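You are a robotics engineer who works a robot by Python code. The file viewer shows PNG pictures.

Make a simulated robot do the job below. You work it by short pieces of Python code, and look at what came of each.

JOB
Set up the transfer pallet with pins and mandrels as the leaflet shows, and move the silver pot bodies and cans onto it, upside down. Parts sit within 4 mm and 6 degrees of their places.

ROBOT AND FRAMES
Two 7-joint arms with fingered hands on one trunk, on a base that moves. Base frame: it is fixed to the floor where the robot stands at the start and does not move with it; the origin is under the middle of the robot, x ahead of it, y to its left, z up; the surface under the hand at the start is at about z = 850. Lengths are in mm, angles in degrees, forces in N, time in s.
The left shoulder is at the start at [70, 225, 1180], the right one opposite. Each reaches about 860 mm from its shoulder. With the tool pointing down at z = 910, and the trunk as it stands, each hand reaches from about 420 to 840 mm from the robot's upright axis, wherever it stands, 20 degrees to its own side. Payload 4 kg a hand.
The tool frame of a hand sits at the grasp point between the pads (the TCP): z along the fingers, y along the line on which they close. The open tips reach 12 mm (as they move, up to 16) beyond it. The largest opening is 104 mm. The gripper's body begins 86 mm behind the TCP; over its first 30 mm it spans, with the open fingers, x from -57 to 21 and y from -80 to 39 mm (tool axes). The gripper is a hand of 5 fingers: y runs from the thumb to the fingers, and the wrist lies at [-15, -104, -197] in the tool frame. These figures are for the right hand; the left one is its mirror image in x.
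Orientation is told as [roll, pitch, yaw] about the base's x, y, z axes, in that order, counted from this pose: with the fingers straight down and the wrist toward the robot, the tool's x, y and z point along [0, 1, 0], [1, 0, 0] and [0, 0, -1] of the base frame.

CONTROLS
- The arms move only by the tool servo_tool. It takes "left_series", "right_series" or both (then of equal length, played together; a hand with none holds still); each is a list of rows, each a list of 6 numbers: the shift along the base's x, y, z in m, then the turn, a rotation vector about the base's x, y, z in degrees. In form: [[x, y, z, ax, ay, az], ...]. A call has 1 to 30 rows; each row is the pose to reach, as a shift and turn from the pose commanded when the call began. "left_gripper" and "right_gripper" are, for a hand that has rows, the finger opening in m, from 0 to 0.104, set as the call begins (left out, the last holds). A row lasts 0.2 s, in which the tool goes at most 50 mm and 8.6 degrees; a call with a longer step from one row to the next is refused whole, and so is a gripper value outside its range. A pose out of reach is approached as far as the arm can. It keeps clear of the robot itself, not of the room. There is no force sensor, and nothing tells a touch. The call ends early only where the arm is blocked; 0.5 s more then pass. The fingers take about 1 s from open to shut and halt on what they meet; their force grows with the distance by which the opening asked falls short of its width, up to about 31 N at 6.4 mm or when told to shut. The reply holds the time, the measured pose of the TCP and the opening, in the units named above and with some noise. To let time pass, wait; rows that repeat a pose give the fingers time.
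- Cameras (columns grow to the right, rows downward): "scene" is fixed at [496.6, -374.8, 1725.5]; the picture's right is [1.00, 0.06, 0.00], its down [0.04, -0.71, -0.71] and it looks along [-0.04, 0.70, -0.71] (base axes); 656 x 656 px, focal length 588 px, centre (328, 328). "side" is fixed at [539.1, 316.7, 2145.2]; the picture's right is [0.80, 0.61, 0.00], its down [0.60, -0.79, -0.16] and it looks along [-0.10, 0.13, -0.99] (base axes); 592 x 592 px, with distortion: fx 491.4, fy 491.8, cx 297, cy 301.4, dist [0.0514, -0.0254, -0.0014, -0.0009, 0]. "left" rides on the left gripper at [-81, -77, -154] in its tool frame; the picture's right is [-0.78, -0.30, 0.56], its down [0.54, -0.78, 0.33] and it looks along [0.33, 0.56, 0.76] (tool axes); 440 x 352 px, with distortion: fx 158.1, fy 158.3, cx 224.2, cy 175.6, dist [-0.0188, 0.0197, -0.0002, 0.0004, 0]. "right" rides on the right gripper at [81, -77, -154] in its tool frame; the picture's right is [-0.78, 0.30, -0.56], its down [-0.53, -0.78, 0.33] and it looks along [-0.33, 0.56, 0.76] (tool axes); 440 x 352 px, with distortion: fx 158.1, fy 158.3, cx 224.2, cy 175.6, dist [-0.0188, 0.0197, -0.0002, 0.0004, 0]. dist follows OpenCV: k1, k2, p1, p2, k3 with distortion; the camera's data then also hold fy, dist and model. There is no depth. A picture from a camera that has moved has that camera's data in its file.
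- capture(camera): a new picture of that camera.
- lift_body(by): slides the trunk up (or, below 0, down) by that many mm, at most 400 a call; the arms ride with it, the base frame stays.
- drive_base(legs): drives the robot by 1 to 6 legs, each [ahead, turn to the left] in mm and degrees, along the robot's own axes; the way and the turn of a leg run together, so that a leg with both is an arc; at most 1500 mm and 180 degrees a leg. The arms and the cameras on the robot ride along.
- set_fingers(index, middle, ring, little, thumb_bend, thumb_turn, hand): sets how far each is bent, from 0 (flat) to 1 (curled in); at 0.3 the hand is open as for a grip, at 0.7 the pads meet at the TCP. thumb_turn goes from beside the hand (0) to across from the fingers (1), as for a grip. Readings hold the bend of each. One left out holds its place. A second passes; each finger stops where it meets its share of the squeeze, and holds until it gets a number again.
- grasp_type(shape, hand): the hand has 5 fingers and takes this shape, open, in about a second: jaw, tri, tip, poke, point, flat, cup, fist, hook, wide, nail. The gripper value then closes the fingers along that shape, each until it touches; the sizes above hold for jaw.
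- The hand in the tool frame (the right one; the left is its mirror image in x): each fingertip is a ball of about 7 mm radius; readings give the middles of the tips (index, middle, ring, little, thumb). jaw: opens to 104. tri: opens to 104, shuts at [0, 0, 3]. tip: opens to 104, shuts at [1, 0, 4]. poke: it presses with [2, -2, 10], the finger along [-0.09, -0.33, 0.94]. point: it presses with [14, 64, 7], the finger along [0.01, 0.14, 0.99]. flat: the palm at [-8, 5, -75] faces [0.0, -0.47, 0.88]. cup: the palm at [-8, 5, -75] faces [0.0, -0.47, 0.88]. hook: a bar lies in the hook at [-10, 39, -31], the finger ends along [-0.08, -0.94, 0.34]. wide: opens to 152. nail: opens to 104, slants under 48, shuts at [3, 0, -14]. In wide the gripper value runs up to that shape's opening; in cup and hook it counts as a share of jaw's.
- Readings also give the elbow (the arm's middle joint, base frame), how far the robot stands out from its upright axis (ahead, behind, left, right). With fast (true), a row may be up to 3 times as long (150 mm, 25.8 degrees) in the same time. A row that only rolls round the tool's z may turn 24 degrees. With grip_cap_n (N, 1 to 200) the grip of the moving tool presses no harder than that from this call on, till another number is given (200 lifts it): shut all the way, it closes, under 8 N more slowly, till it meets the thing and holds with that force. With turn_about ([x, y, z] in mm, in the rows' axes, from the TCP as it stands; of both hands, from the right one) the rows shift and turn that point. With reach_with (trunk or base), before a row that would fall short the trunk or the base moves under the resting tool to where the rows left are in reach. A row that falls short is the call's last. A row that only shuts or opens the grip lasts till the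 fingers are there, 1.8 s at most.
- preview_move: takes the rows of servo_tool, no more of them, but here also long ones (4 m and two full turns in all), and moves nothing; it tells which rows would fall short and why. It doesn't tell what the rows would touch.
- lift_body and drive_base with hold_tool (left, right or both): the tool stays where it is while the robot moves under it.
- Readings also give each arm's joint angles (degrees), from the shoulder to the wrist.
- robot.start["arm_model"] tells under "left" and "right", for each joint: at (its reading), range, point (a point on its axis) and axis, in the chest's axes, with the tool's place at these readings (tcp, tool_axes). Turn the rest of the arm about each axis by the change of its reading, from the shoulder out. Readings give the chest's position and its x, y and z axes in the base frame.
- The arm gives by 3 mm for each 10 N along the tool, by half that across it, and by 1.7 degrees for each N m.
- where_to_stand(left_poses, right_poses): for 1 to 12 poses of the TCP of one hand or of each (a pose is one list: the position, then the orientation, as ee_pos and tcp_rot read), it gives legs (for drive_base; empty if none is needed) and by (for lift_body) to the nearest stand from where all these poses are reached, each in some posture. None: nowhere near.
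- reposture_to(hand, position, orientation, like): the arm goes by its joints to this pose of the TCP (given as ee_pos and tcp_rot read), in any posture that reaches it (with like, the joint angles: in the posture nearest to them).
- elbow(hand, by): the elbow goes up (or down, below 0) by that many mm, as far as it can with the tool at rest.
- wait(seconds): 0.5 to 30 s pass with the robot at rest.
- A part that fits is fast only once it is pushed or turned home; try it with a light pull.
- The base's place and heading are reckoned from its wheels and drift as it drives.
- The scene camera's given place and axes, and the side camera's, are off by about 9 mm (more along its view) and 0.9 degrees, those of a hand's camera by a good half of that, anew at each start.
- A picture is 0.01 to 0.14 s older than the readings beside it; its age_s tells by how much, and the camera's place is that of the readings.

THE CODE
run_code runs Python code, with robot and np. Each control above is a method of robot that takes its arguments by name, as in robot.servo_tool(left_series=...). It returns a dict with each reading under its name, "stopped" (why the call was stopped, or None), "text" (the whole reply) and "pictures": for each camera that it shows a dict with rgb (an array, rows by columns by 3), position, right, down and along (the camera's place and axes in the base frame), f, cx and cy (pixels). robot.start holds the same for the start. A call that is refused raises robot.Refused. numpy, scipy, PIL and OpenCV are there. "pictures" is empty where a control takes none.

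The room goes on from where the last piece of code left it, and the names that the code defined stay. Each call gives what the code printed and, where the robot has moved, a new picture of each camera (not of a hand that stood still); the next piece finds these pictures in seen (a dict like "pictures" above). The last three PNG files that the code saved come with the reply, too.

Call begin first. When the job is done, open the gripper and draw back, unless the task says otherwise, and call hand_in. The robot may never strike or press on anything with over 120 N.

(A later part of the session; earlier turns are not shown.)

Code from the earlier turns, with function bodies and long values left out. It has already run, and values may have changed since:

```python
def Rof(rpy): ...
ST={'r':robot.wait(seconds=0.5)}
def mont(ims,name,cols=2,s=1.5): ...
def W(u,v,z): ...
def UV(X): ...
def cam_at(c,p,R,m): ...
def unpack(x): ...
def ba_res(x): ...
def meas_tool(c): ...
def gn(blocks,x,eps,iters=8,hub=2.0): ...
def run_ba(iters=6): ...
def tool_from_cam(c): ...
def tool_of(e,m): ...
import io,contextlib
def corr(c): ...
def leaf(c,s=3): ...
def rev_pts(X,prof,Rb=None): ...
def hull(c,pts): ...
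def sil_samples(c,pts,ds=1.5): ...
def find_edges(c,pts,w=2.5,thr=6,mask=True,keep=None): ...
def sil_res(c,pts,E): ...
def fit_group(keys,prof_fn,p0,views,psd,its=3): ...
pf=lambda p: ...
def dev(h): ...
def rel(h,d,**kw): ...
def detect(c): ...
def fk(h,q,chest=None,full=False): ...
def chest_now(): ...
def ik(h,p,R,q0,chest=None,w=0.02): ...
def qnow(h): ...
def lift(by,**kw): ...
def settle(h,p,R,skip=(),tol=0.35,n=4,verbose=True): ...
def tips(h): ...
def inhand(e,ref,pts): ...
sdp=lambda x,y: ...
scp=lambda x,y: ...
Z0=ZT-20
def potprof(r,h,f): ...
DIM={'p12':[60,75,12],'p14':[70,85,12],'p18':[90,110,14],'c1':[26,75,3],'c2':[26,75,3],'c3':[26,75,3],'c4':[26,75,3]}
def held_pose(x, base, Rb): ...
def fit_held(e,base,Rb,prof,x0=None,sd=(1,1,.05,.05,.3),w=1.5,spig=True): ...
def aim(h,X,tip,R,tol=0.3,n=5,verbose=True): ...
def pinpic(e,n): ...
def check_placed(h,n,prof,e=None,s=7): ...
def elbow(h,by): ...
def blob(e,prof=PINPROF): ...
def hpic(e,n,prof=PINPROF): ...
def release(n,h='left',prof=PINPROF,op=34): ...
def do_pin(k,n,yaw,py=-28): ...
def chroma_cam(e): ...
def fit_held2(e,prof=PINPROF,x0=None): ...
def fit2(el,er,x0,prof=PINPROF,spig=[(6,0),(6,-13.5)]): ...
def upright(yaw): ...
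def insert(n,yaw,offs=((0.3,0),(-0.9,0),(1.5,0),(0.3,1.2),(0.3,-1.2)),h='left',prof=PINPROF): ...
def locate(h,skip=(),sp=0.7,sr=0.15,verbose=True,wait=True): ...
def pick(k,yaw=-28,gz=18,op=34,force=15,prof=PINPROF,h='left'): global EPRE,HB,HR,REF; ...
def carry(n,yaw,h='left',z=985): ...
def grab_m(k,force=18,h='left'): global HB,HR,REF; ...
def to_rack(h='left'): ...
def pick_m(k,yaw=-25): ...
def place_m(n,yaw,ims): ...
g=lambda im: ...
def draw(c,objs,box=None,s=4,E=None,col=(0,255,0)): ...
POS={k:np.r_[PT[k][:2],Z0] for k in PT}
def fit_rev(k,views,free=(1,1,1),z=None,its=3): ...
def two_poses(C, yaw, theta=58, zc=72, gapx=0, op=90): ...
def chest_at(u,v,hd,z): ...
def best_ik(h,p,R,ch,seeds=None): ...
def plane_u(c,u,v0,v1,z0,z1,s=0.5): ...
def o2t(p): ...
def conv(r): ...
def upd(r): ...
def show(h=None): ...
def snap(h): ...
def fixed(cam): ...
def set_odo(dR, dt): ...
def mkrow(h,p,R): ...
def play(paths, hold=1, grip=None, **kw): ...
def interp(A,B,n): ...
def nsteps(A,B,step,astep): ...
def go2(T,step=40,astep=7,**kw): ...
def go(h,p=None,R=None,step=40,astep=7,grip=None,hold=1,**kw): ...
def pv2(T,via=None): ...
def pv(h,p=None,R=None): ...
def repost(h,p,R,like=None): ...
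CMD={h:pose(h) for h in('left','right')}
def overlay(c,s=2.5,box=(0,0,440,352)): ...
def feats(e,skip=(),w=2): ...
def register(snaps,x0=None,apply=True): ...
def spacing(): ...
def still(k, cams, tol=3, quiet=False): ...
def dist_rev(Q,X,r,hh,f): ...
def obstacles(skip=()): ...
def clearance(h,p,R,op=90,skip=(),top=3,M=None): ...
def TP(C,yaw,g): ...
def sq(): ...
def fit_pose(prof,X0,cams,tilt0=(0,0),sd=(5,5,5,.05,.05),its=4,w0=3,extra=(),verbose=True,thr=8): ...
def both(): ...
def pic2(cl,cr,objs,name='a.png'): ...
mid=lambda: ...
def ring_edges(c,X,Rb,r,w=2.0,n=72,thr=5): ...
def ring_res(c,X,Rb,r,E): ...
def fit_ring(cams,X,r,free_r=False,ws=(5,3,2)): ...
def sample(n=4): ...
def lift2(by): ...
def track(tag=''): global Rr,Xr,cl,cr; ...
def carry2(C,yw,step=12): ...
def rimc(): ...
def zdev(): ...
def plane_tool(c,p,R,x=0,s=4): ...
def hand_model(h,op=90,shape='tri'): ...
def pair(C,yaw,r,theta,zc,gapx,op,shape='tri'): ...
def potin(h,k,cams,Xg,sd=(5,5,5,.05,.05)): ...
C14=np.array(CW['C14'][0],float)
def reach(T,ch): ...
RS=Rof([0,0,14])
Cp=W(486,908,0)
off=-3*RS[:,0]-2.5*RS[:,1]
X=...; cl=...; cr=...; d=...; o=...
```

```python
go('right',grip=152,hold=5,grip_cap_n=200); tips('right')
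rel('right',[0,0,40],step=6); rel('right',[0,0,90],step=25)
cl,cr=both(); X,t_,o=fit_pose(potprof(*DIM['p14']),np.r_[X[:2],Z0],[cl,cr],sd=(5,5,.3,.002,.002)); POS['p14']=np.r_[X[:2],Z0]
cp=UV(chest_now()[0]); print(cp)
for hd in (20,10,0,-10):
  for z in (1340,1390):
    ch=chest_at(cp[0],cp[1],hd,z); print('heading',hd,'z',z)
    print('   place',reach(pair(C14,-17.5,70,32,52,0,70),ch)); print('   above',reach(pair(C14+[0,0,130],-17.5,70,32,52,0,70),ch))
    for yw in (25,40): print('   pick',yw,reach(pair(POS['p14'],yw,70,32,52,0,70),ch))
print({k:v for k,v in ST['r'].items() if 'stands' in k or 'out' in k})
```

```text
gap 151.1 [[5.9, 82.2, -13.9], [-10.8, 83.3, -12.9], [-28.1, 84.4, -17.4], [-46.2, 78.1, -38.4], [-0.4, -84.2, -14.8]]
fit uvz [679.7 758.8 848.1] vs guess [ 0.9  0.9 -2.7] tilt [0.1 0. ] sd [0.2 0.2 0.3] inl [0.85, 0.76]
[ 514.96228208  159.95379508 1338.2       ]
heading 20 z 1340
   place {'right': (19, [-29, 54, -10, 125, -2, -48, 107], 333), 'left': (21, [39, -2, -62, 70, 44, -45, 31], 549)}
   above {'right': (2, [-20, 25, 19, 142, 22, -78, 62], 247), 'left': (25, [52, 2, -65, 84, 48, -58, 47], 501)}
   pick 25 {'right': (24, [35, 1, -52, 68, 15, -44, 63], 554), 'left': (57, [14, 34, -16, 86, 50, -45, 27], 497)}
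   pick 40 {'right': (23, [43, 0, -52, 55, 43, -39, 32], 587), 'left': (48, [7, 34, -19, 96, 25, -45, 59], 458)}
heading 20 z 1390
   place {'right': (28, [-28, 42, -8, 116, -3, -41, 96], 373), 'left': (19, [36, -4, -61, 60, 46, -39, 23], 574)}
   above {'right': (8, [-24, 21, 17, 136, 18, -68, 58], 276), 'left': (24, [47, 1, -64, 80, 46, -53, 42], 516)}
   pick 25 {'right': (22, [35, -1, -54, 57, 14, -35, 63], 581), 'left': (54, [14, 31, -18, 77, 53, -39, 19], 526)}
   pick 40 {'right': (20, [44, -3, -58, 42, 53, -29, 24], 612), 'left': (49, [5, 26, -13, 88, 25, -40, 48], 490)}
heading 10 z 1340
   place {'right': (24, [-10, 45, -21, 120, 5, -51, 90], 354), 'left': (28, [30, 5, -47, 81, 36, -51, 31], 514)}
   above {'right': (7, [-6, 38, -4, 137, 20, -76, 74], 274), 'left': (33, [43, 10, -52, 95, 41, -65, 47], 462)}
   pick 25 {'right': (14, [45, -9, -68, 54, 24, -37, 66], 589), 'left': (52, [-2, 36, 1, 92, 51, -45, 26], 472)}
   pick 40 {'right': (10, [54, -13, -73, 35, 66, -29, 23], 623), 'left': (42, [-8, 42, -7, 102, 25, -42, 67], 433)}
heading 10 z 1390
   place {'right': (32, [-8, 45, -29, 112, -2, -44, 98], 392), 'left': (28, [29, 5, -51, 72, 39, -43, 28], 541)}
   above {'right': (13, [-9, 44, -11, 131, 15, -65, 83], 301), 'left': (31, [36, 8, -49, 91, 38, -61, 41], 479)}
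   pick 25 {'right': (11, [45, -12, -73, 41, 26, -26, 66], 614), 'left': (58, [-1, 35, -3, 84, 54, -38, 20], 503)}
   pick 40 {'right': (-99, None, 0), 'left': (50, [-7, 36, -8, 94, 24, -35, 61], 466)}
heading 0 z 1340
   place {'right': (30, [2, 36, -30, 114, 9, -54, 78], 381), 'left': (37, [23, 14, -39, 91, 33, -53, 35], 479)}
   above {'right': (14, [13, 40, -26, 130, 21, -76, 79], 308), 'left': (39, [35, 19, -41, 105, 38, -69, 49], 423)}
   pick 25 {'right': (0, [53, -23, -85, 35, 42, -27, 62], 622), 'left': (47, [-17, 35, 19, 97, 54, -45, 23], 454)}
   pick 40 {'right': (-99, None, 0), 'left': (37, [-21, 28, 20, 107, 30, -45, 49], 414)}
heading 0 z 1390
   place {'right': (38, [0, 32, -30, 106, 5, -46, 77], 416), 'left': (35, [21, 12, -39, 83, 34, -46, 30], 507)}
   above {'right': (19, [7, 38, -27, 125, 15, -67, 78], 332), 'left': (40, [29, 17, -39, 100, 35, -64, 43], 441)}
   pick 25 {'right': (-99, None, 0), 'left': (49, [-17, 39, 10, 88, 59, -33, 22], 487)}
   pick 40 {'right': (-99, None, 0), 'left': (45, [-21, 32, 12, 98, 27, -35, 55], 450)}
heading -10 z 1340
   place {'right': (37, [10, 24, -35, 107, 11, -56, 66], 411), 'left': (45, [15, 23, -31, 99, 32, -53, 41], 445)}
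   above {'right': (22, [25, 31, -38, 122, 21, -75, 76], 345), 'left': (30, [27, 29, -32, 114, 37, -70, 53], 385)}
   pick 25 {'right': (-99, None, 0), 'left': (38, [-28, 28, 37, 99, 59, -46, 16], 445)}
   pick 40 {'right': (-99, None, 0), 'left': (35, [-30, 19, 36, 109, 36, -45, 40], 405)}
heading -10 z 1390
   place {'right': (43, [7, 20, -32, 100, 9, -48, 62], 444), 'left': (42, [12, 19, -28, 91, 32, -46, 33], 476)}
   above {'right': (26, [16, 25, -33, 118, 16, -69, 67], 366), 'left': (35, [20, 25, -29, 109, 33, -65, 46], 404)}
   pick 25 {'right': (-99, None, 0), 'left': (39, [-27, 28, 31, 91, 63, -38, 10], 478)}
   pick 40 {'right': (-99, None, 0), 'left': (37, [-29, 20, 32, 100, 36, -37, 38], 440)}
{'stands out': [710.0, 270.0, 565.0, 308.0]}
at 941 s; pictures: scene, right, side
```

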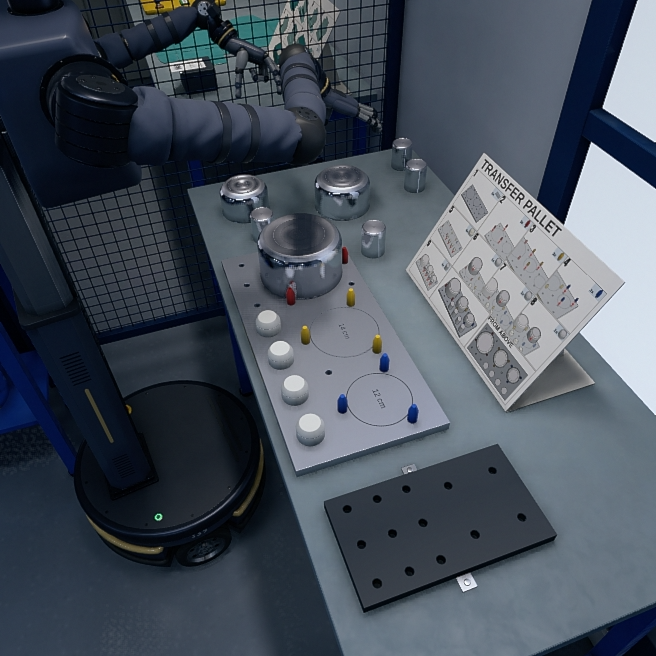

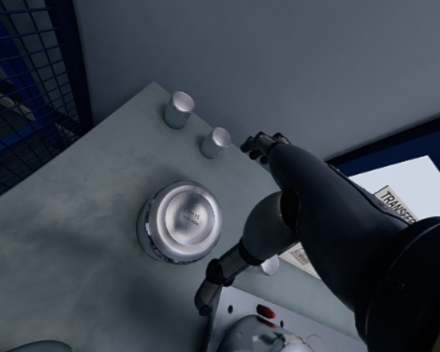

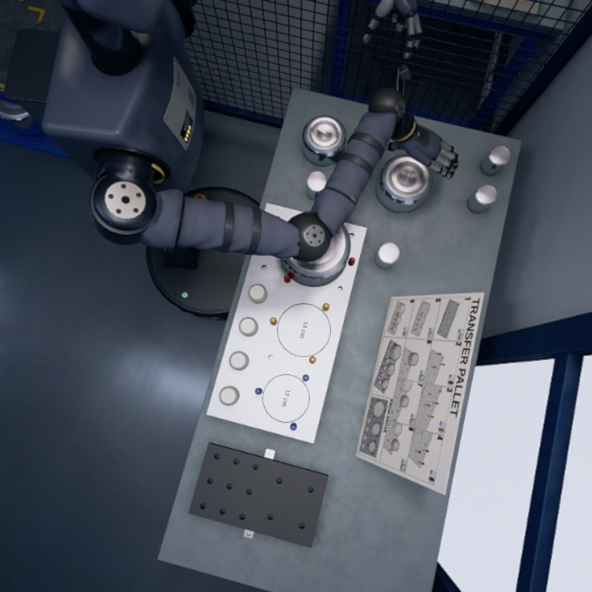

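```python
for zc in (40,44,48):
  for th in (28,32):
    for yw in (-22,-17.5,-13):
        o_=[]
        for gx in (-3,6):
            T=pair(C14,yw,70,th,zc,gx,70); o_.append([clearance(h,*T[h],70,skip=('p14',),top=2) for h in T])
        print(zc,th,yw,o_)
# hand against the pot itself (all but the tips)
for th in (28,32,36):
    T=pair(POS['p14'],33,70,th,44,0,70); M=hand_model('right',70); Q=M[:,:3]@T['right'][1].T+T['right'][0]
    d=dist_rev(Q,POS['p14'],*DIM['p14'])-M[:,3]; print(th,'index',d[:18].round(0),'thumb',d[72:90].round(0),'rest',d[36:72].min().round(),d[90:].min().round(),'lowest',(Q[:,2]-M[:,3]).min()-Z0)
    T=pair(POS['p14'],33,70,th,44,15,70); print([clearance(h,*T[h],70,skip=('p14',),top=2) for h in T])
```

```text
40 28 -22 [[[('Y3', 0), ('M2', 34)], [('Y1', 11), ('p18', 15)]], [[('Y3', 4), ('M2', 28)], [('Y1', 7), ('p18', 16)]]]
40 28 -17.5 [[[('Y3', 5), ('Y2', 32)], [('p18', 11), ('Y1', 17)]], [[('Y3', 10), ('M2', 29)], [('p18', 12), ('Y1', 13)]]]
40 28 -13 [[[('Y3', 11), ('Y2', 26)], [('p18', 7), ('Y1', 23)]], [[('Y3', 16), ('M2', 31)], [('p18', 7), ('Y1', 19)]]]
40 32 -22 [[[('Y3', 0), ('M2', 33)], [('p18', 10), ('Y1', 11)]], [[('Y3', 4), ('M2', 27)], [('Y1', 7), ('p18', 11)]]]
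40 32 -17.5 [[[('Y3', 5), ('Y2', 32)], [('p18', 6), ('Y1', 17)]], [[('Y3', 10), ('M2', 28)], [('p18', 7), ('Y1', 13)]]]
40 32 -13 [[[('Y3', 11), ('Y2', 27)], [('p18', 0), ('Y1', 23)]], [[('Y3', 16), ('M2', 31)], [('p18', 0), ('Y1', 19)]]]
44 28 -22 [[[('Y3', 1), ('M2', 36)], [('Y1', 12), ('p18', 19)]], [[('Y3', 5), ('M2', 30)], [('Y1', 8), ('p18', 19)]]]
44 28 -17.5 [[[('Y3', 6), ('Y2', 33)], [('p18', 15), ('Y1', 18)]], [[('Y3', 11), ('M2', 31)], [('p18', 14), ('Y1', 14)]]]
44 28 -13 [[[('Y3', 12), ('Y2', 27)], [('p18', 10), ('Y1', 23)]], [[('Y3', 17), ('Y2', 34)], [('p18', 9), ('Y1', 20)]]]
44 32 -22 [[[('Y3', 1), ('M2', 35)], [('Y1', 12), ('p18', 14)]], [[('Y3', 5), ('M2', 29)], [('Y1', 8), ('p18', 15)]]]
44 32 -17.5 [[[('Y3', 6), ('Y2', 33)], [('p18', 9), ('Y1', 18)]], [[('Y3', 11), ('M2', 31)], [('p18', 10), ('Y1', 14)]]]
44 32 -13 [[[('Y3', 12), ('Y2', 27)], [('p18', 4), ('Y1', 23)]], [[('Y3', 17), ('M2', 33)], [('p18', 4), ('Y1', 20)]]]
48 28 -22 [[[('Y3', 4), ('M2', 39)], [('Y1', 14), ('p18', 23)]], [[('Y3', 7), ('M2', 33)], [('Y1', 10), ('p18', 20)]]]
48 28 -17.5 [[[('Y3', 8), ('Y2', 34)], [('p18', 18), ('Y1', 19)]], [[('Y3', 13), ('M2', 34)], [('p18', 15), ('Y1', 15)]]]
48 28 -13 [[[('Y3', 13), ('Y2', 29)], [('p18', 14), ('Y1', 24)]], [[('Y3', 18), ('Y2', 35)], [('p18', 10), ('Y1', 21)]]]
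48 32 -22 [[[('Y3', 4), ('M2', 38)], [('Y1', 14), ('p18', 18)]], [[('Y3', 7), ('M2', 32)], [('Y1', 10), ('p18', 18)]]]
48 32 -17.5 [[[('Y3', 8), ('Y2', 34)], [('p18', 13), ('Y1', 19)]], [[('Y3', 12), ('M2', 33)], [('p18', 13), ('Y1', 15)]]]
48 32 -13 [[[('Y3', 13), ('Y2', 29)], [('p18', 8), ('Y1', 24)]], [[('Y3', 18), ('Y2', 35)], [('p18', 8), ('Y1', 21)]]]
28 index [-1.  1.  2.  4.  5.  7.  7.  8. 10. 12. 15. 18. 18. 22. 28. 34. 40. 47.] thumb [-1.  1.  3.  6.  8. 10. 10. 12. 14. 17. 21. 25. 25. 28. 31. 34. 38. 42.] rest 33.0 49.0 lowest 29.64076467658208
[[('c2', 28), ('p18', 44)], [('p12', 101), ('c4', 155)]]
32 index [-0.  1.  3.  4.  6.  7.  7.  9. 11. 14. 17. 19. 19. 24. 29. 35. 42. 49.] thumb [-1.  1.  4.  6.  9. 11. 11. 13. 16. 19. 23. 27. 27. 30. 33. 36. 40. 43.] rest 34.0 50.0 lowest 28.869029640004328
[[('c2', 21), ('p18', 36)], [('p12', 98), ('c4', 155)]]
36 index [-0.  1.  3.  5.  6.  8.  8. 10. 13. 15. 18. 21. 21. 26. 31. 37. 44. 50.] thumb [-1.  1.  4.  7. 10. 13. 13. 15. 17. 21. 24. 29. 29. 31. 35. 38. 42. 45.] rest 35.0 52.0 lowest 28.13447192395813
[[('c2', 14), ('p18', 28)], [('p12', 95), ('c4', 155)]]
at 941 s; pictures: none, as the robot has not moved
```

```python
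PR=dict(r=70,th=28,zc=46,op=70,ring=42.4,hr=83.0,k='p14')
def TP(C,yaw,g_): return pair(np.asarray(C,float),yaw,PR['r'],PR['th'],PR['zc'],g_,PR['op'])
upd(robot.grasp_type(shape='tri',hand='right'))
P0=POS['p14'].copy(); YW=33
T=TP(P0+[0,0,115],YW,18)
print(pv2({'right':T['right']})[:200])
go2({'right':T['right']},step=25,grip=70)
print(pv2({'left':T['left']})[:200])
go2({'left':T['left']},step=30,grip=70)
show(); tips('left'); tips('right')
print(pv2(TP(P0,YW,-16))[:400])
cl,cr=both(); X,t_,o=fit_pose(potprof(*DIM['p14']),P0,[cl,cr],sd=(5,5,3,.002,.002))
Xr,Rr,_=fit_ring([cl,cr],P0+[0,0,83],42.4)
pic2(cl,cr,[o])
```

```text
every row is in reach
right fingertips at the last pose, as now bent (base frame): [[533.0, 877.0, 1014.0], [542.0, 864.0, 1005.0], [501.0, 797.0, 1049.0], [506.0, 786.0, 1046.0], [432.0, 816.0, 1012.
every row is in reach
left fingertips at the last pose, as now bent (base frame): [[438.0, 1013.0, 1013.0], [428.0, 1026.0, 1005.0], [356.0, 1022.0, 1049.0], [347.0, 1030.0, 1050.0], [351.0, 954.0, 10
left uvz [ 763.8  742.9 1015.3] [-28.    0.   38.8] gap 68.7 q [ 30.  32. -28.  97.  37. -64.  47.] elb uvz [ 930.  331. 1099.]
right uvz [ 594.7  774.1 1011.6] [27.7  0.  27.5] gap 67.7 q [ 57.  27. -71.  89.  36. -53.  78.] elb uvz [ 204.  531. 1179.]
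gap 68.7 [[-9.0, 41.9, 4.1], [8.2, 42.2, 3.8], [24.4, -7.3, -54.8], [35.8, -7.4, -61.0], [0.1, -43.5, 3.9]]
gap 67.7 [[8.8, 42.0, 4.1], [-8.8, 42.0, 3.8], [-24.8, -7.5, -55.9], [-36.1, -7.3, -61.6], [-0.8, -43.4, 3.0]]
every row is in reach
left fingertips at the last pose, as now bent (base frame): [[449.0, 979.0, 898.0], [439.0, 991.0, 890.0], [375.0, 993.0, 934.0], [366.0, 1002.0, 934.0], [378.0, 932.0, 895.0]]
right fingertips at the last pose, as now bent (base frame): [[500.0, 899.0, 898.0], [507.0, 884.0, 890.0], [483.0, 824.0, 935.0], [488.0, 813.0, 935.0], [428.0, 852.0, 895.0]]
fit uvz [679.3 758.8 847.4] vs guess [-0.4  0.1 -3.4] tilt [0.  1.7] sd [0.2 0.1 0.2] inl [0.6, 0.9]
ring uvz [677.6 759.5 933.3] tilt [ 0.4 -0.5] r 42.4 n [72, 65] rms 0.86
at 946 s; pictures: scene, right, left, side, a.png
```

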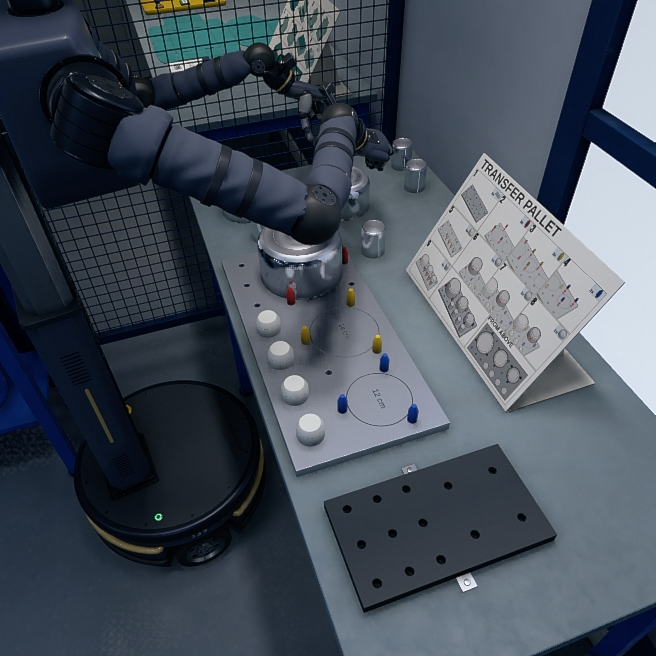

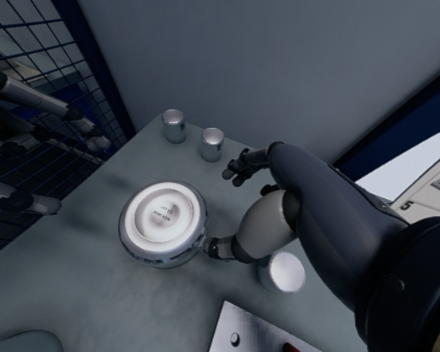

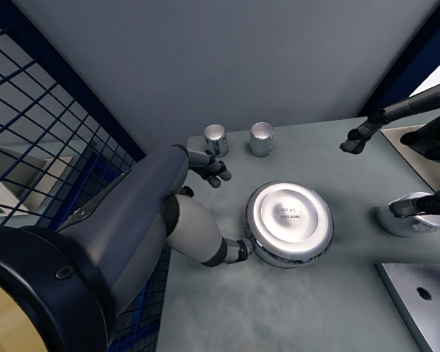

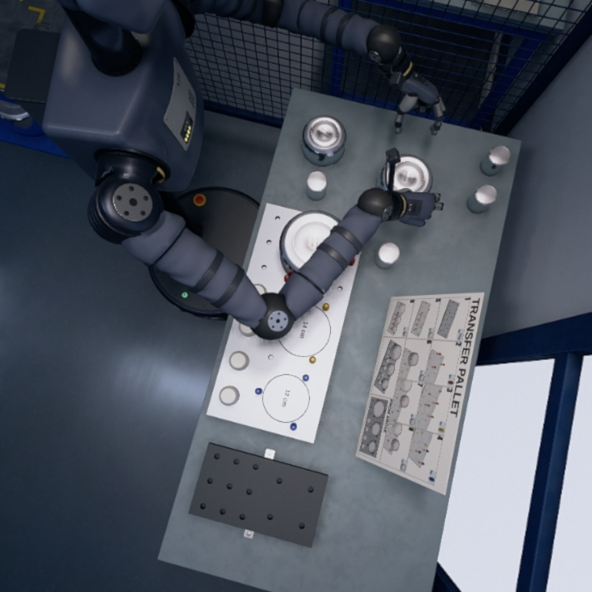

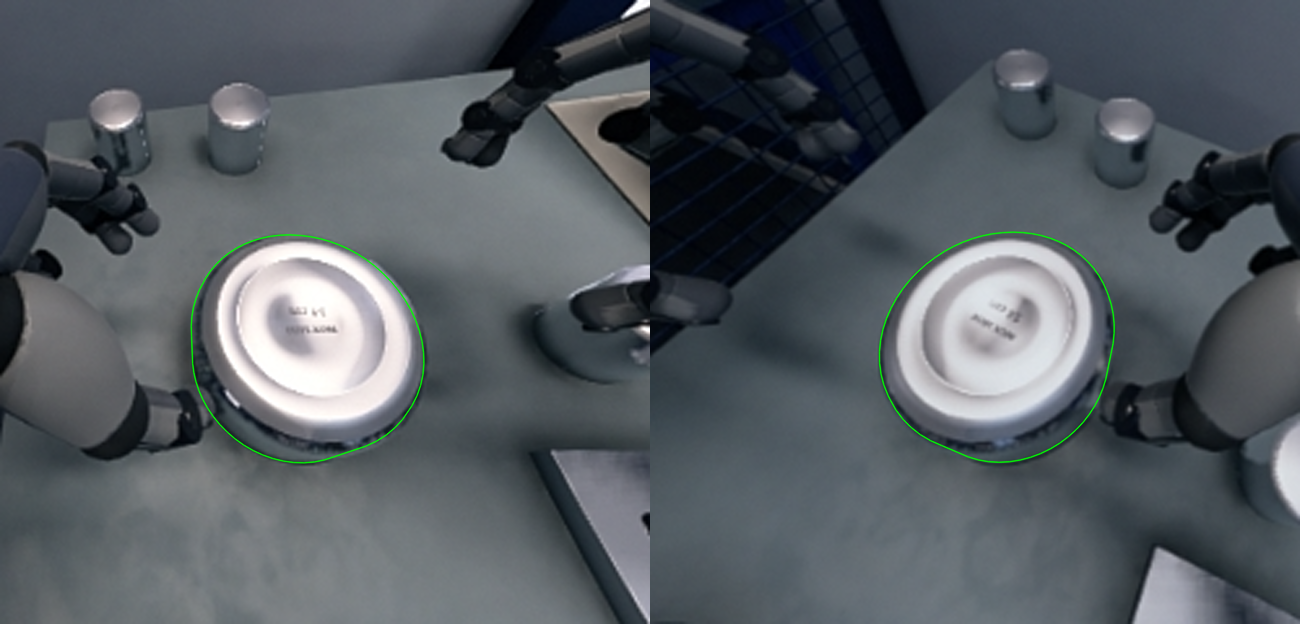

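```python
P0=W(678.2,759,Z0); POS['p14']=P0.copy()
for dz in (80,55,35,18,0):
    go2(TP(P0+[0,0,dz],YW,12),step=10)
    a,b=dev('left'),dev('right'); print(dz,a,b)
    if max(a[2],b[2])>5: break
cl,cr=both(); Xr,Rr,_=fit_ring([cl,cr],P0+[0,0,82.5],42.4)
o=rev_pts(P0,potprof(*DIM['p14'])); pic2(cl,cr,[o]); show()
```

```text
80 [ 1.9 -0.5  0.8  0.  -0.   0.1] [-0.4  1.  -2.  -0.3 -0.1  0.3]
55 [ 1.2 -1.6  1.4  0.  -0.   0.1] [ 0.7  0.8 -2.6 -0.3 -0.1  0.3]
35 [ 1.2 -1.8  0.8  0.  -0.   0.1] [-1.  -0.1 -0.5 -0.3 -0.1  0.3]
18 [ 2.6 -1.7  1.5  0.   0.  -0.1] [-1.6 -1.4 -1.  -0.3 -0.1  0.3]
0 [ 3.  -0.2 -1.2 -0.  -0.  -0. ] [ 0.4 -0.7 -0.6 -0.2 -0.1  0.2]
ring uvz [678.5 760.8 934.1] tilt [ 0.6 -0.5] r 42.4 n [70, 72] rms 1.01
left uvz [757.2 746.4 896.8] [-28.    0.   38.7] gap 68.9 q [ 24.  27. -31.  83.  34. -47.  42.] elb uvz [ 905.  312. 1071.]
right uvz [596.7 773.2 897.1] [27.6  0.  27.3] gap 67.8 q [ 49.  22. -74.  75.  28. -39.  78.] elb uvz [ 231.  513. 1135.]
at 952 s; pictures: scene, right, left, side, a.png
```

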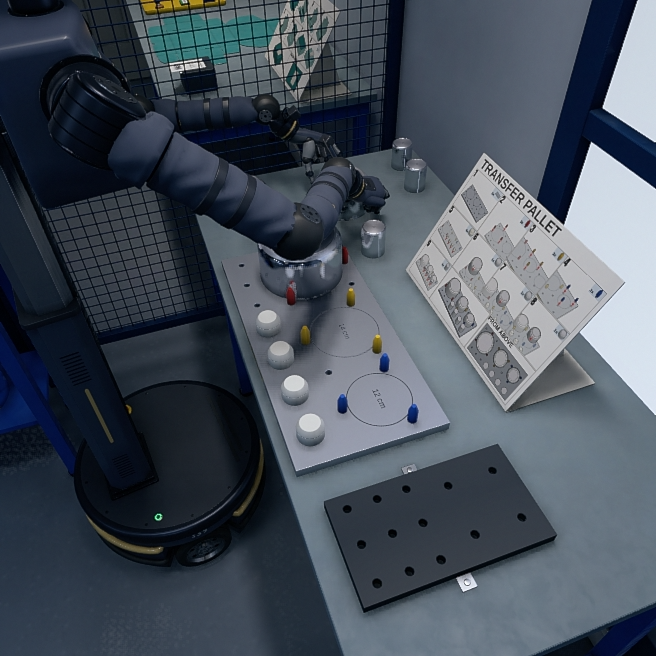

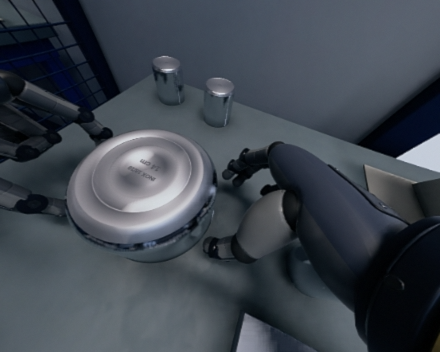

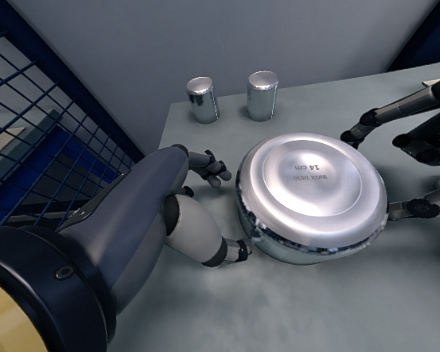

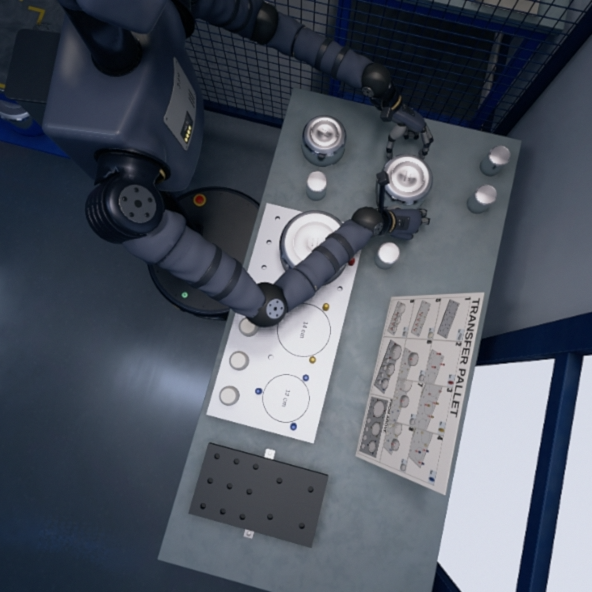

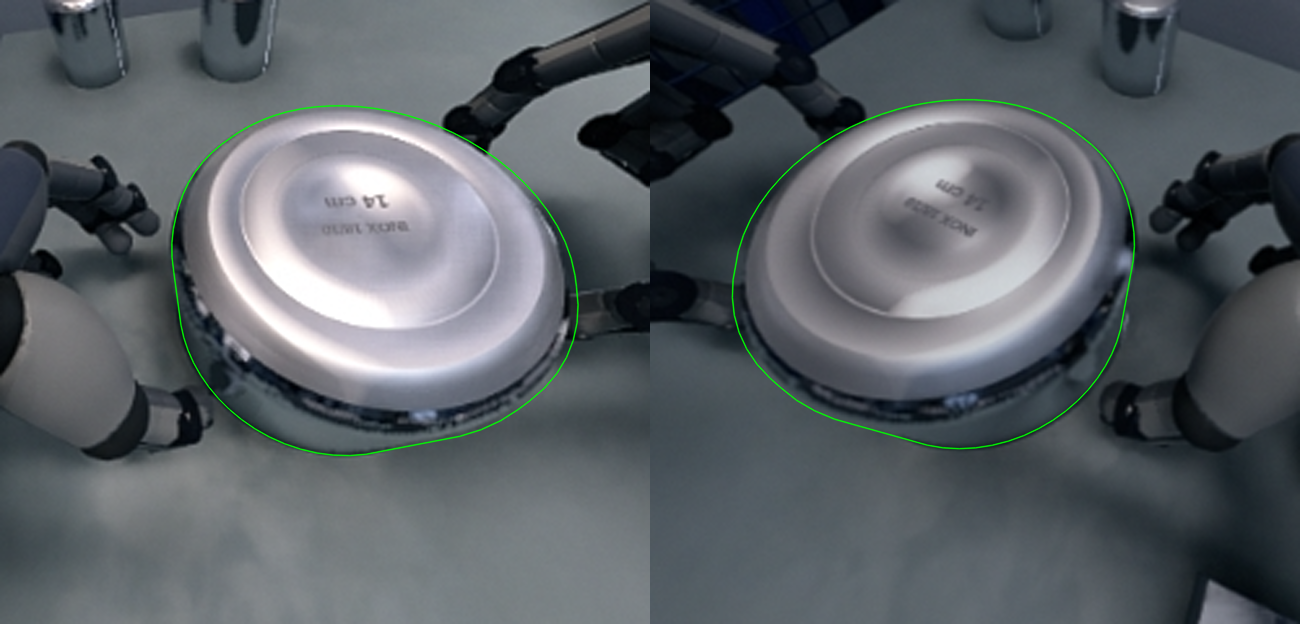

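```python
P0=W(678.3,759.5,Z0)
for gx in (4,0,-4,-8,-11):
    go2(TP(P0,YW,gx),step=2.5,hold=2); print(gx,end=' '); sq()
GX=gx; CC=[P0.copy(),YW]
cl,cr=both(); Xr,Rr,_=fit_ring([cl,cr],P0+[0,0,83],42.4); RINGOFF=Xr-mid(); print(RINGOFF)
o=rev_pts(Xr-Rr[:,2]*83,potprof(*DIM['p14']),Rr); pic2(cl,cr,[o])
```

```text
4 spread -0.6 [ 1.5 -0.1  0.1 -0.  -0.  -0. ] [ 0.4 -0.1  0.8 -0.3 -0.1  0.1]
    left [-9.0, 41.9, 4.1] [8.2, 42.2, 3.8] [0.1, -43.5, 3.9]
    right [8.8, 42.0, 4.1] [-8.8, 42.0, 3.8] [-0.8, -43.4, 3.0]
0 spread -1.3 [ 0.9 -1.   0.7 -0.  -0.  -0. ] [-0.6 -0.5  0.2 -0.3 -0.1  0.1]
    left [-9.0, 41.9, 4.1] [8.2, 42.2, 3.8] [0.1, -43.5, 3.9]
    right [8.8, 42.0, 4.1] [-8.8, 42.0, 3.8] [-0.8, -43.4, 3.0]
-4 spread 0.5 [ 1.6  0.9 -0.4  0.2  0.1 -0. ] [-0.  -0.7 -1.1 -0.4 -0.2  0.1]
    left [-7.7, 41.1, 4.1] [9.4, 35.4, 3.9] [3.6, -37.3, 3.3]
    right [7.3, 43.0, 4.2] [-8.8, 42.0, 3.8] [-0.6, -43.2, 3.3]
dev right [ 4.9 -4.6 -1.6 -0.4 -0.4 -0.4]
-8 spread 10.5 [-0.4  4.5 -0.6  0.6  0.2  0.4] [ 4.9 -4.6 -1.6 -0.4 -0.4 -0.4]
    left [-7.1, 34.4, 3.5] [9.4, 32.0, 3.9] [5.1, -33.6, 1.7]
    right [6.7, 37.0, 3.6] [-9.3, 31.3, 4.2] [-5.9, -34.9, 1.8]
dev right [ 7.1 -6.3 -1.  -0.4 -0.5 -0.7]
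dev left [-1.5  7.   0.2  0.6  0.2  0.5]
-11 spread 15.8 [-1.5  7.   0.2  0.6  0.2  0.5] [ 7.1 -6.3 -1.  -0.4 -0.5 -0.7]
    left [-6.2, 34.5, 3.7] [9.4, 32.0, 3.9] [6.0, -35.3, 1.9]
    right [6.7, 37.0, 3.6] [-9.0, 34.2, 4.4] [-6.1, -36.2, 2.2]
ring uvz [677.1 759.9 932.9] tilt [ 1.  -1.7] r 42.4 n [71, 72] rms 1.37
[-1.53554826 -1.03409148 35.71740937]
at 958 s; pictures: scene, right, left, side, a.png
```

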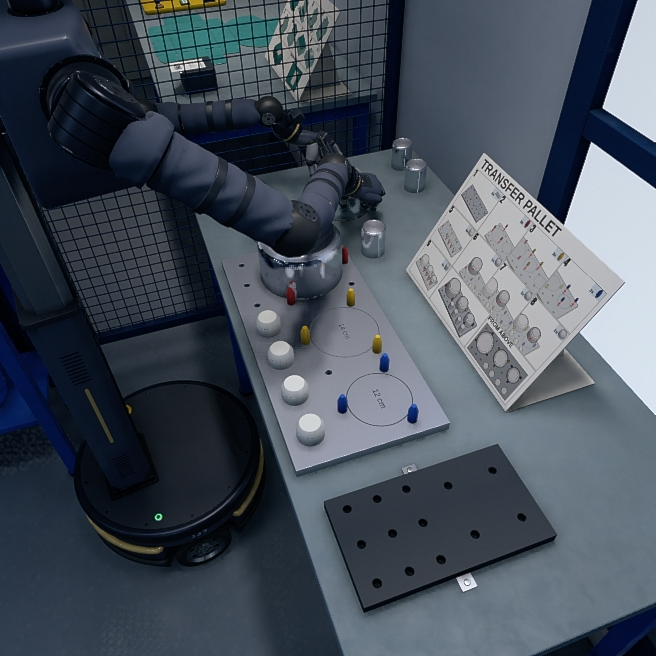

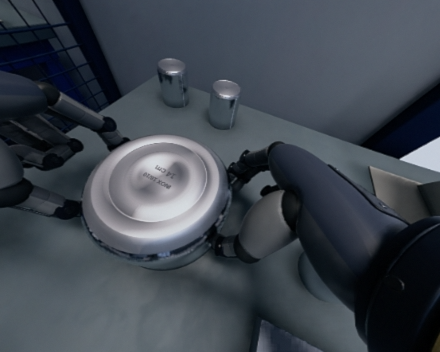

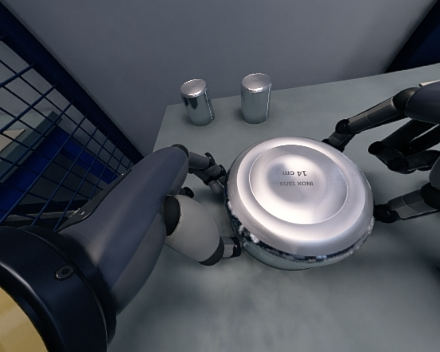

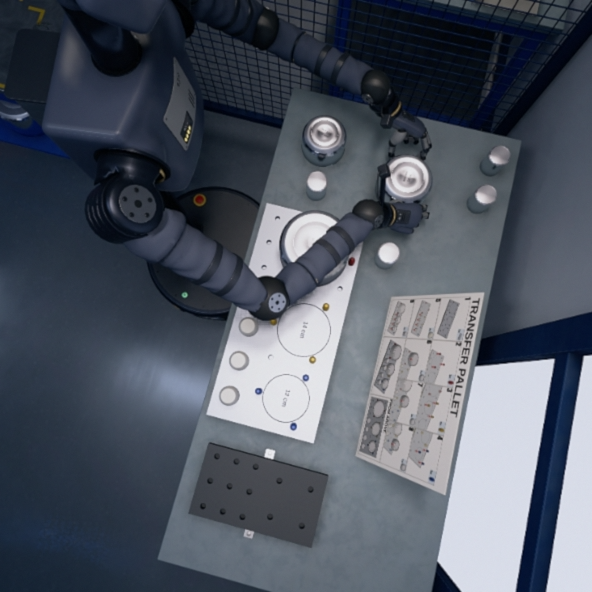

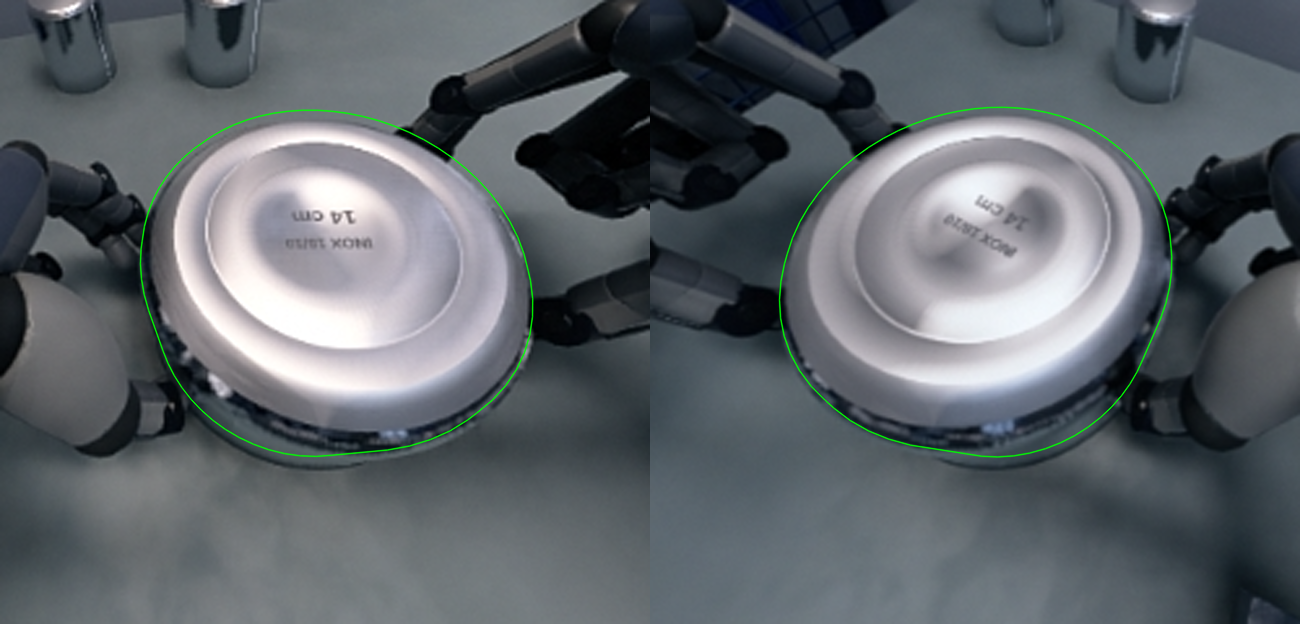

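```python
def track(tag='',ws=(5,3,2)):
    global Xr,Rr,cl,cr
    cl,cr=both(); Xr,Rr,_=fit_ring([cl,cr],mid()+RINGOFF,PR['ring'],ws=ws); print(tag,'in hands',UV(Xr-mid()).round(1),'spread',round(spacing(),1))
def rimc(): return Xr-Rr[:,2]*PR['hr']
def look(name='a.png'): pic2(cl,cr,[rev_pts(rimc(),potprof(*DIM[PR['k']]),Rr)],name)
track('before')
lift2(12); CC[0]=CC[0]+[0,0,12]; sq(); track('12 up')
upd(robot.wait(seconds=2)); track('later'); look()
```

```text
ring uvz [677.1 759.9 933. ] tilt [ 1.  -1.6] r 42.4 n [71, 71] rms 1.3
before in hands [-0.4 -1.8 35.8] spread 15.7
chest 9.0 {}
spread 13.8 [-2.7  5.5 -3.2  0.5  0.5  0.5] [ 5.9 -5.4 -3.  -0.7 -0.5 -0.6]
    left [-5.4, 36.4, 3.9] [9.4, 32.0, 3.9] [8.1, -34.8, 1.6]
    right [6.7, 37.0, 3.6] [-9.0, 34.2, 4.4] [-6.1, -36.2, 2.2]
ring uvz [677.9 758.8 943.8] tilt [-0.6 -0.7] r 42.4 n [71, 70] rms 1.14
12 up in hands [ 0.2 -2.2 37.3] spread 13.8
ring uvz [677.4 759.6 944. ] tilt [-1.  -0.5] r 42.4 n [70, 66] rms 1.19
later in hands [ 0.5 -3.  37.9] spread 12.7
at 963 s; pictures: scene, right, left, side, a.png
```

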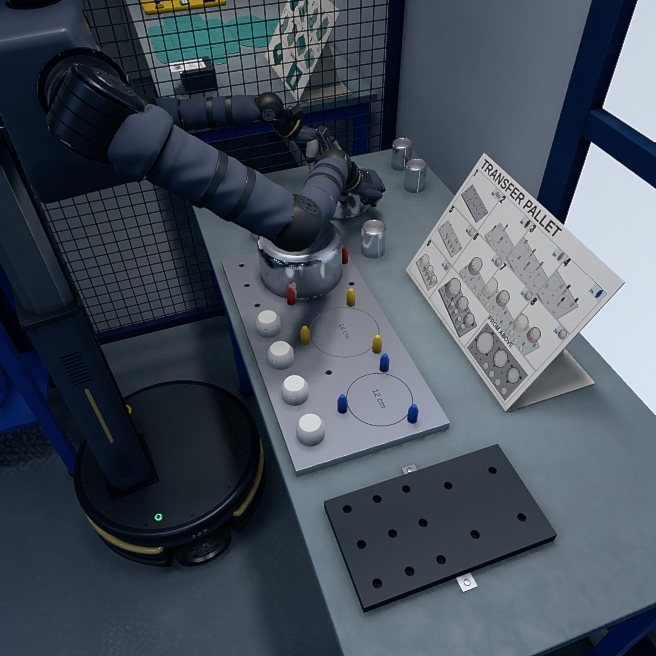

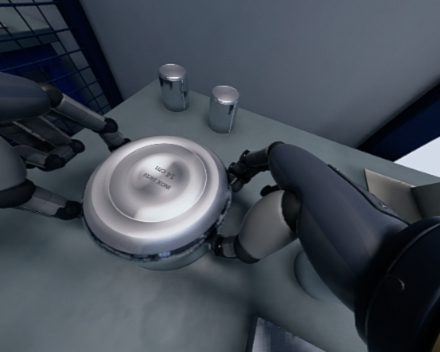

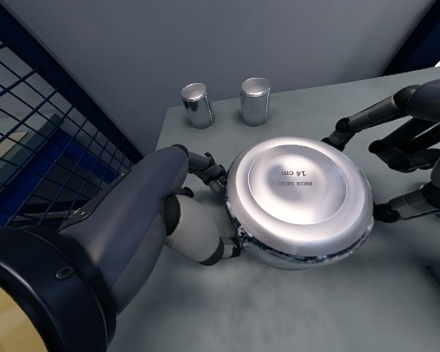

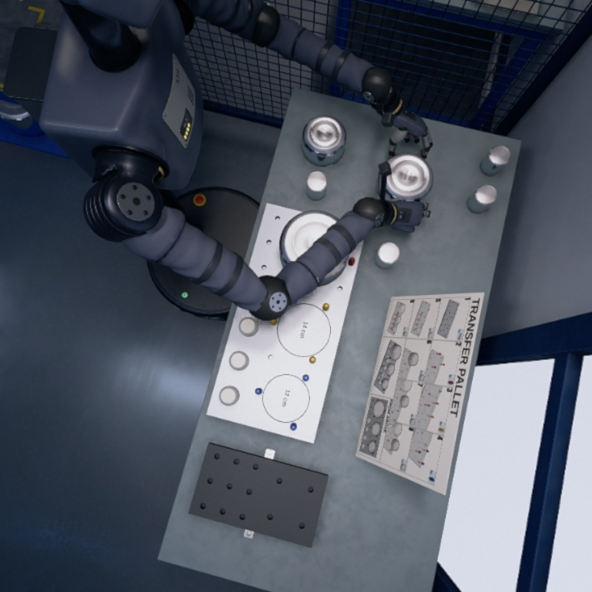

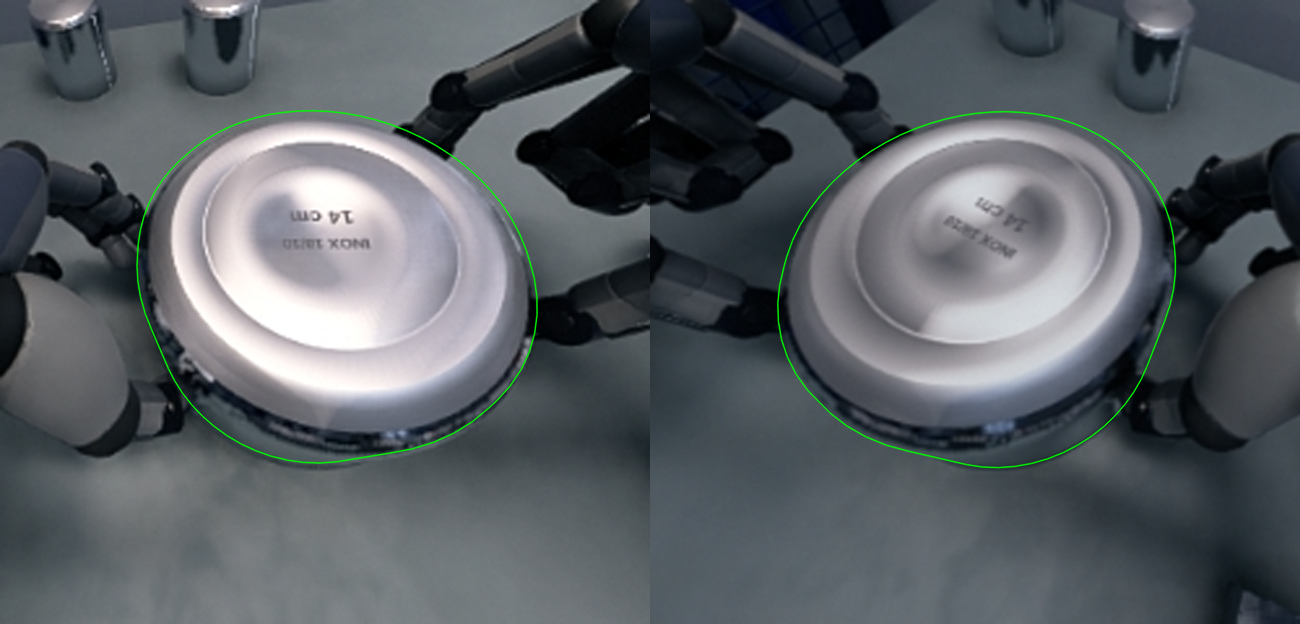

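```python
GX=-12.5
with contextlib.redirect_stdout(io.StringIO()): go2(TP(CC[0],CC[1],GX),step=2,hold=2)
sq()
for i in range(2):
    upd(robot.wait(seconds=3)); track('hold'); sq()
print(ST['r']['chest position'])
```

```text
spread 15.9 [-2.3  6.5 -2.   0.5  0.7  0.5] [ 8.3 -5.6 -4.2 -0.6 -0.5 -0.8]
    left [-5.4, 36.4, 3.9] [9.4, 32.0, 3.9] [8.1, -34.8, 1.6]
    right [6.1, 37.5, 3.3] [-9.0, 34.2, 4.4] [-6.8, -38.2, 2.1]
ring uvz [677.3 759.6 942.5] tilt [ 0.8 -1.4] r 42.4 n [70, 68] rms 1.58
hold in hands [ 0.1 -1.7 35.8] spread 16.6
spread 16.6 [-2.5  6.6 -2.1  0.5  0.7  0.5] [ 7.4 -6.7 -3.6 -0.6 -0.5 -0.8]
    left [-5.4, 36.4, 3.9] [9.4, 32.0, 3.9] [8.1, -34.8, 1.6]
    right [6.1, 37.5, 3.3] [-9.0, 34.2, 4.4] [-6.8, -38.2, 2.1]
ring uvz [677.3 759.6 942.5] tilt [ 0.8 -1.3] r 42.4 n [69, 69] rms 1.56
hold in hands [ 0.1 -1.6 35.8] spread 16.6
spread 16.6 [-2.5  6.6 -2.1  0.5  0.7  0.5] [ 7.4 -6.7 -3.6 -0.6 -0.5 -0.8]
    left [-5.4, 36.4, 3.9] [9.4, 32.0, 3.9] [8.1, -34.8, 1.6]
    right [6.1, 37.5, 3.3] [-9.0, 34.2, 4.4] [-6.8, -38.2, 2.1]
[np.float64(-48.290672016123175), np.float64(536.5718527031248), np.float64(1346.6999999999998)]
at 971 s; pictures: scene, side
```

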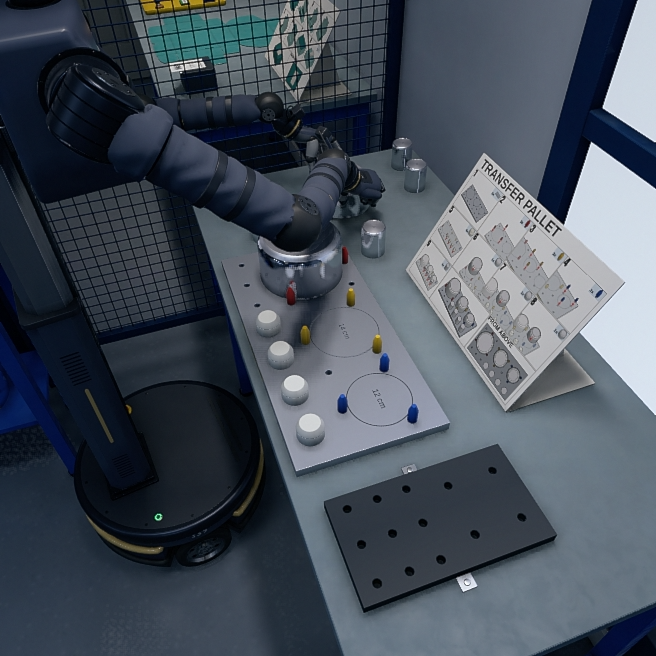

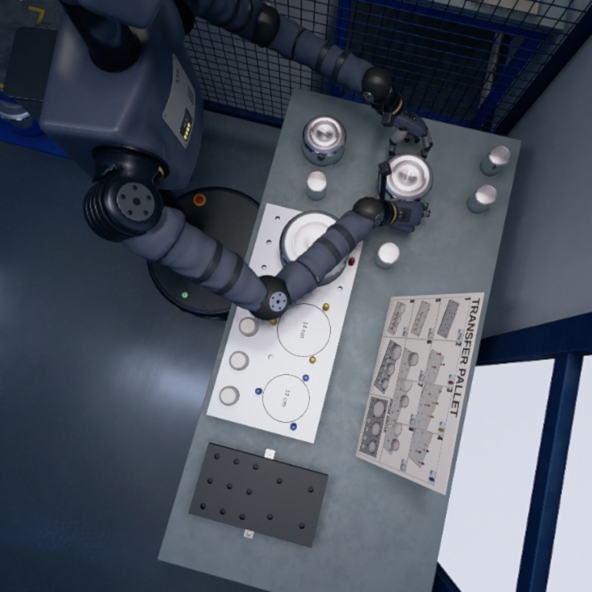

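```python
lift2(85); CC[0]=CC[0]+[0,0,85]; track('up')
Ct=W(657,682,Z0+150)
print(pv2(TP(Ct,31,GX))[:30])
assert abs((Xr-mid())[2]-36)<4 and spacing()>12
carry2(Ct,31,step=9); track('in'); sq(); show(); print(UV(rimc()).round(1),ST['r']['chest position'][2]); look()
```

```text
chest 85.3 {}
ring uvz [ 677.5  760.  1027.2] tilt [ 0.6 -0.9] r 42.4 n [70, 70] rms 1.08
up in hands [ 0.7 -1.1 36. ] spread 16.0
every row is in reach
left fin
ring uvz [ 657.4  682.2 1080.8] tilt [ 1.  -0.6] r 42.4 n [70, 69] rms 0.97
in in hands [-0.1 -1.8 35.8] spread 14.3
spread 14.3 [-0.7  8.1 -1.5  0.7  0.5  0.4] [ 5.1 -5.  -3.6 -0.8 -0.2 -0.9]
    left [-5.4, 36.4, 3.9] [9.4, 32.0, 3.9] [8.0, -34.7, 2.4]
    right [5.2, 37.7, 4.7] [-9.0, 34.2, 4.4] [-6.8, -38.2, 2.1]
left uvz [ 721.4  675.4 1046.1] [-27.1   0.   37.1] gap 54.5 q [ 15.  31. -29. 107.  27. -59.  52.] elb uvz [ 918.  269. 1164.]
right uvz [ 593.7  692.8 1044. ] [27.2  0.1 24.3] gap 57.6 q [ 44.  28. -72. 101.  17. -58.  90.] elb uvz [ 194.  490. 1222.]
[658.4 683.7 997.9] 1435.8999999999999
at 976 s; pictures: scene, right, left, side, a.png
```

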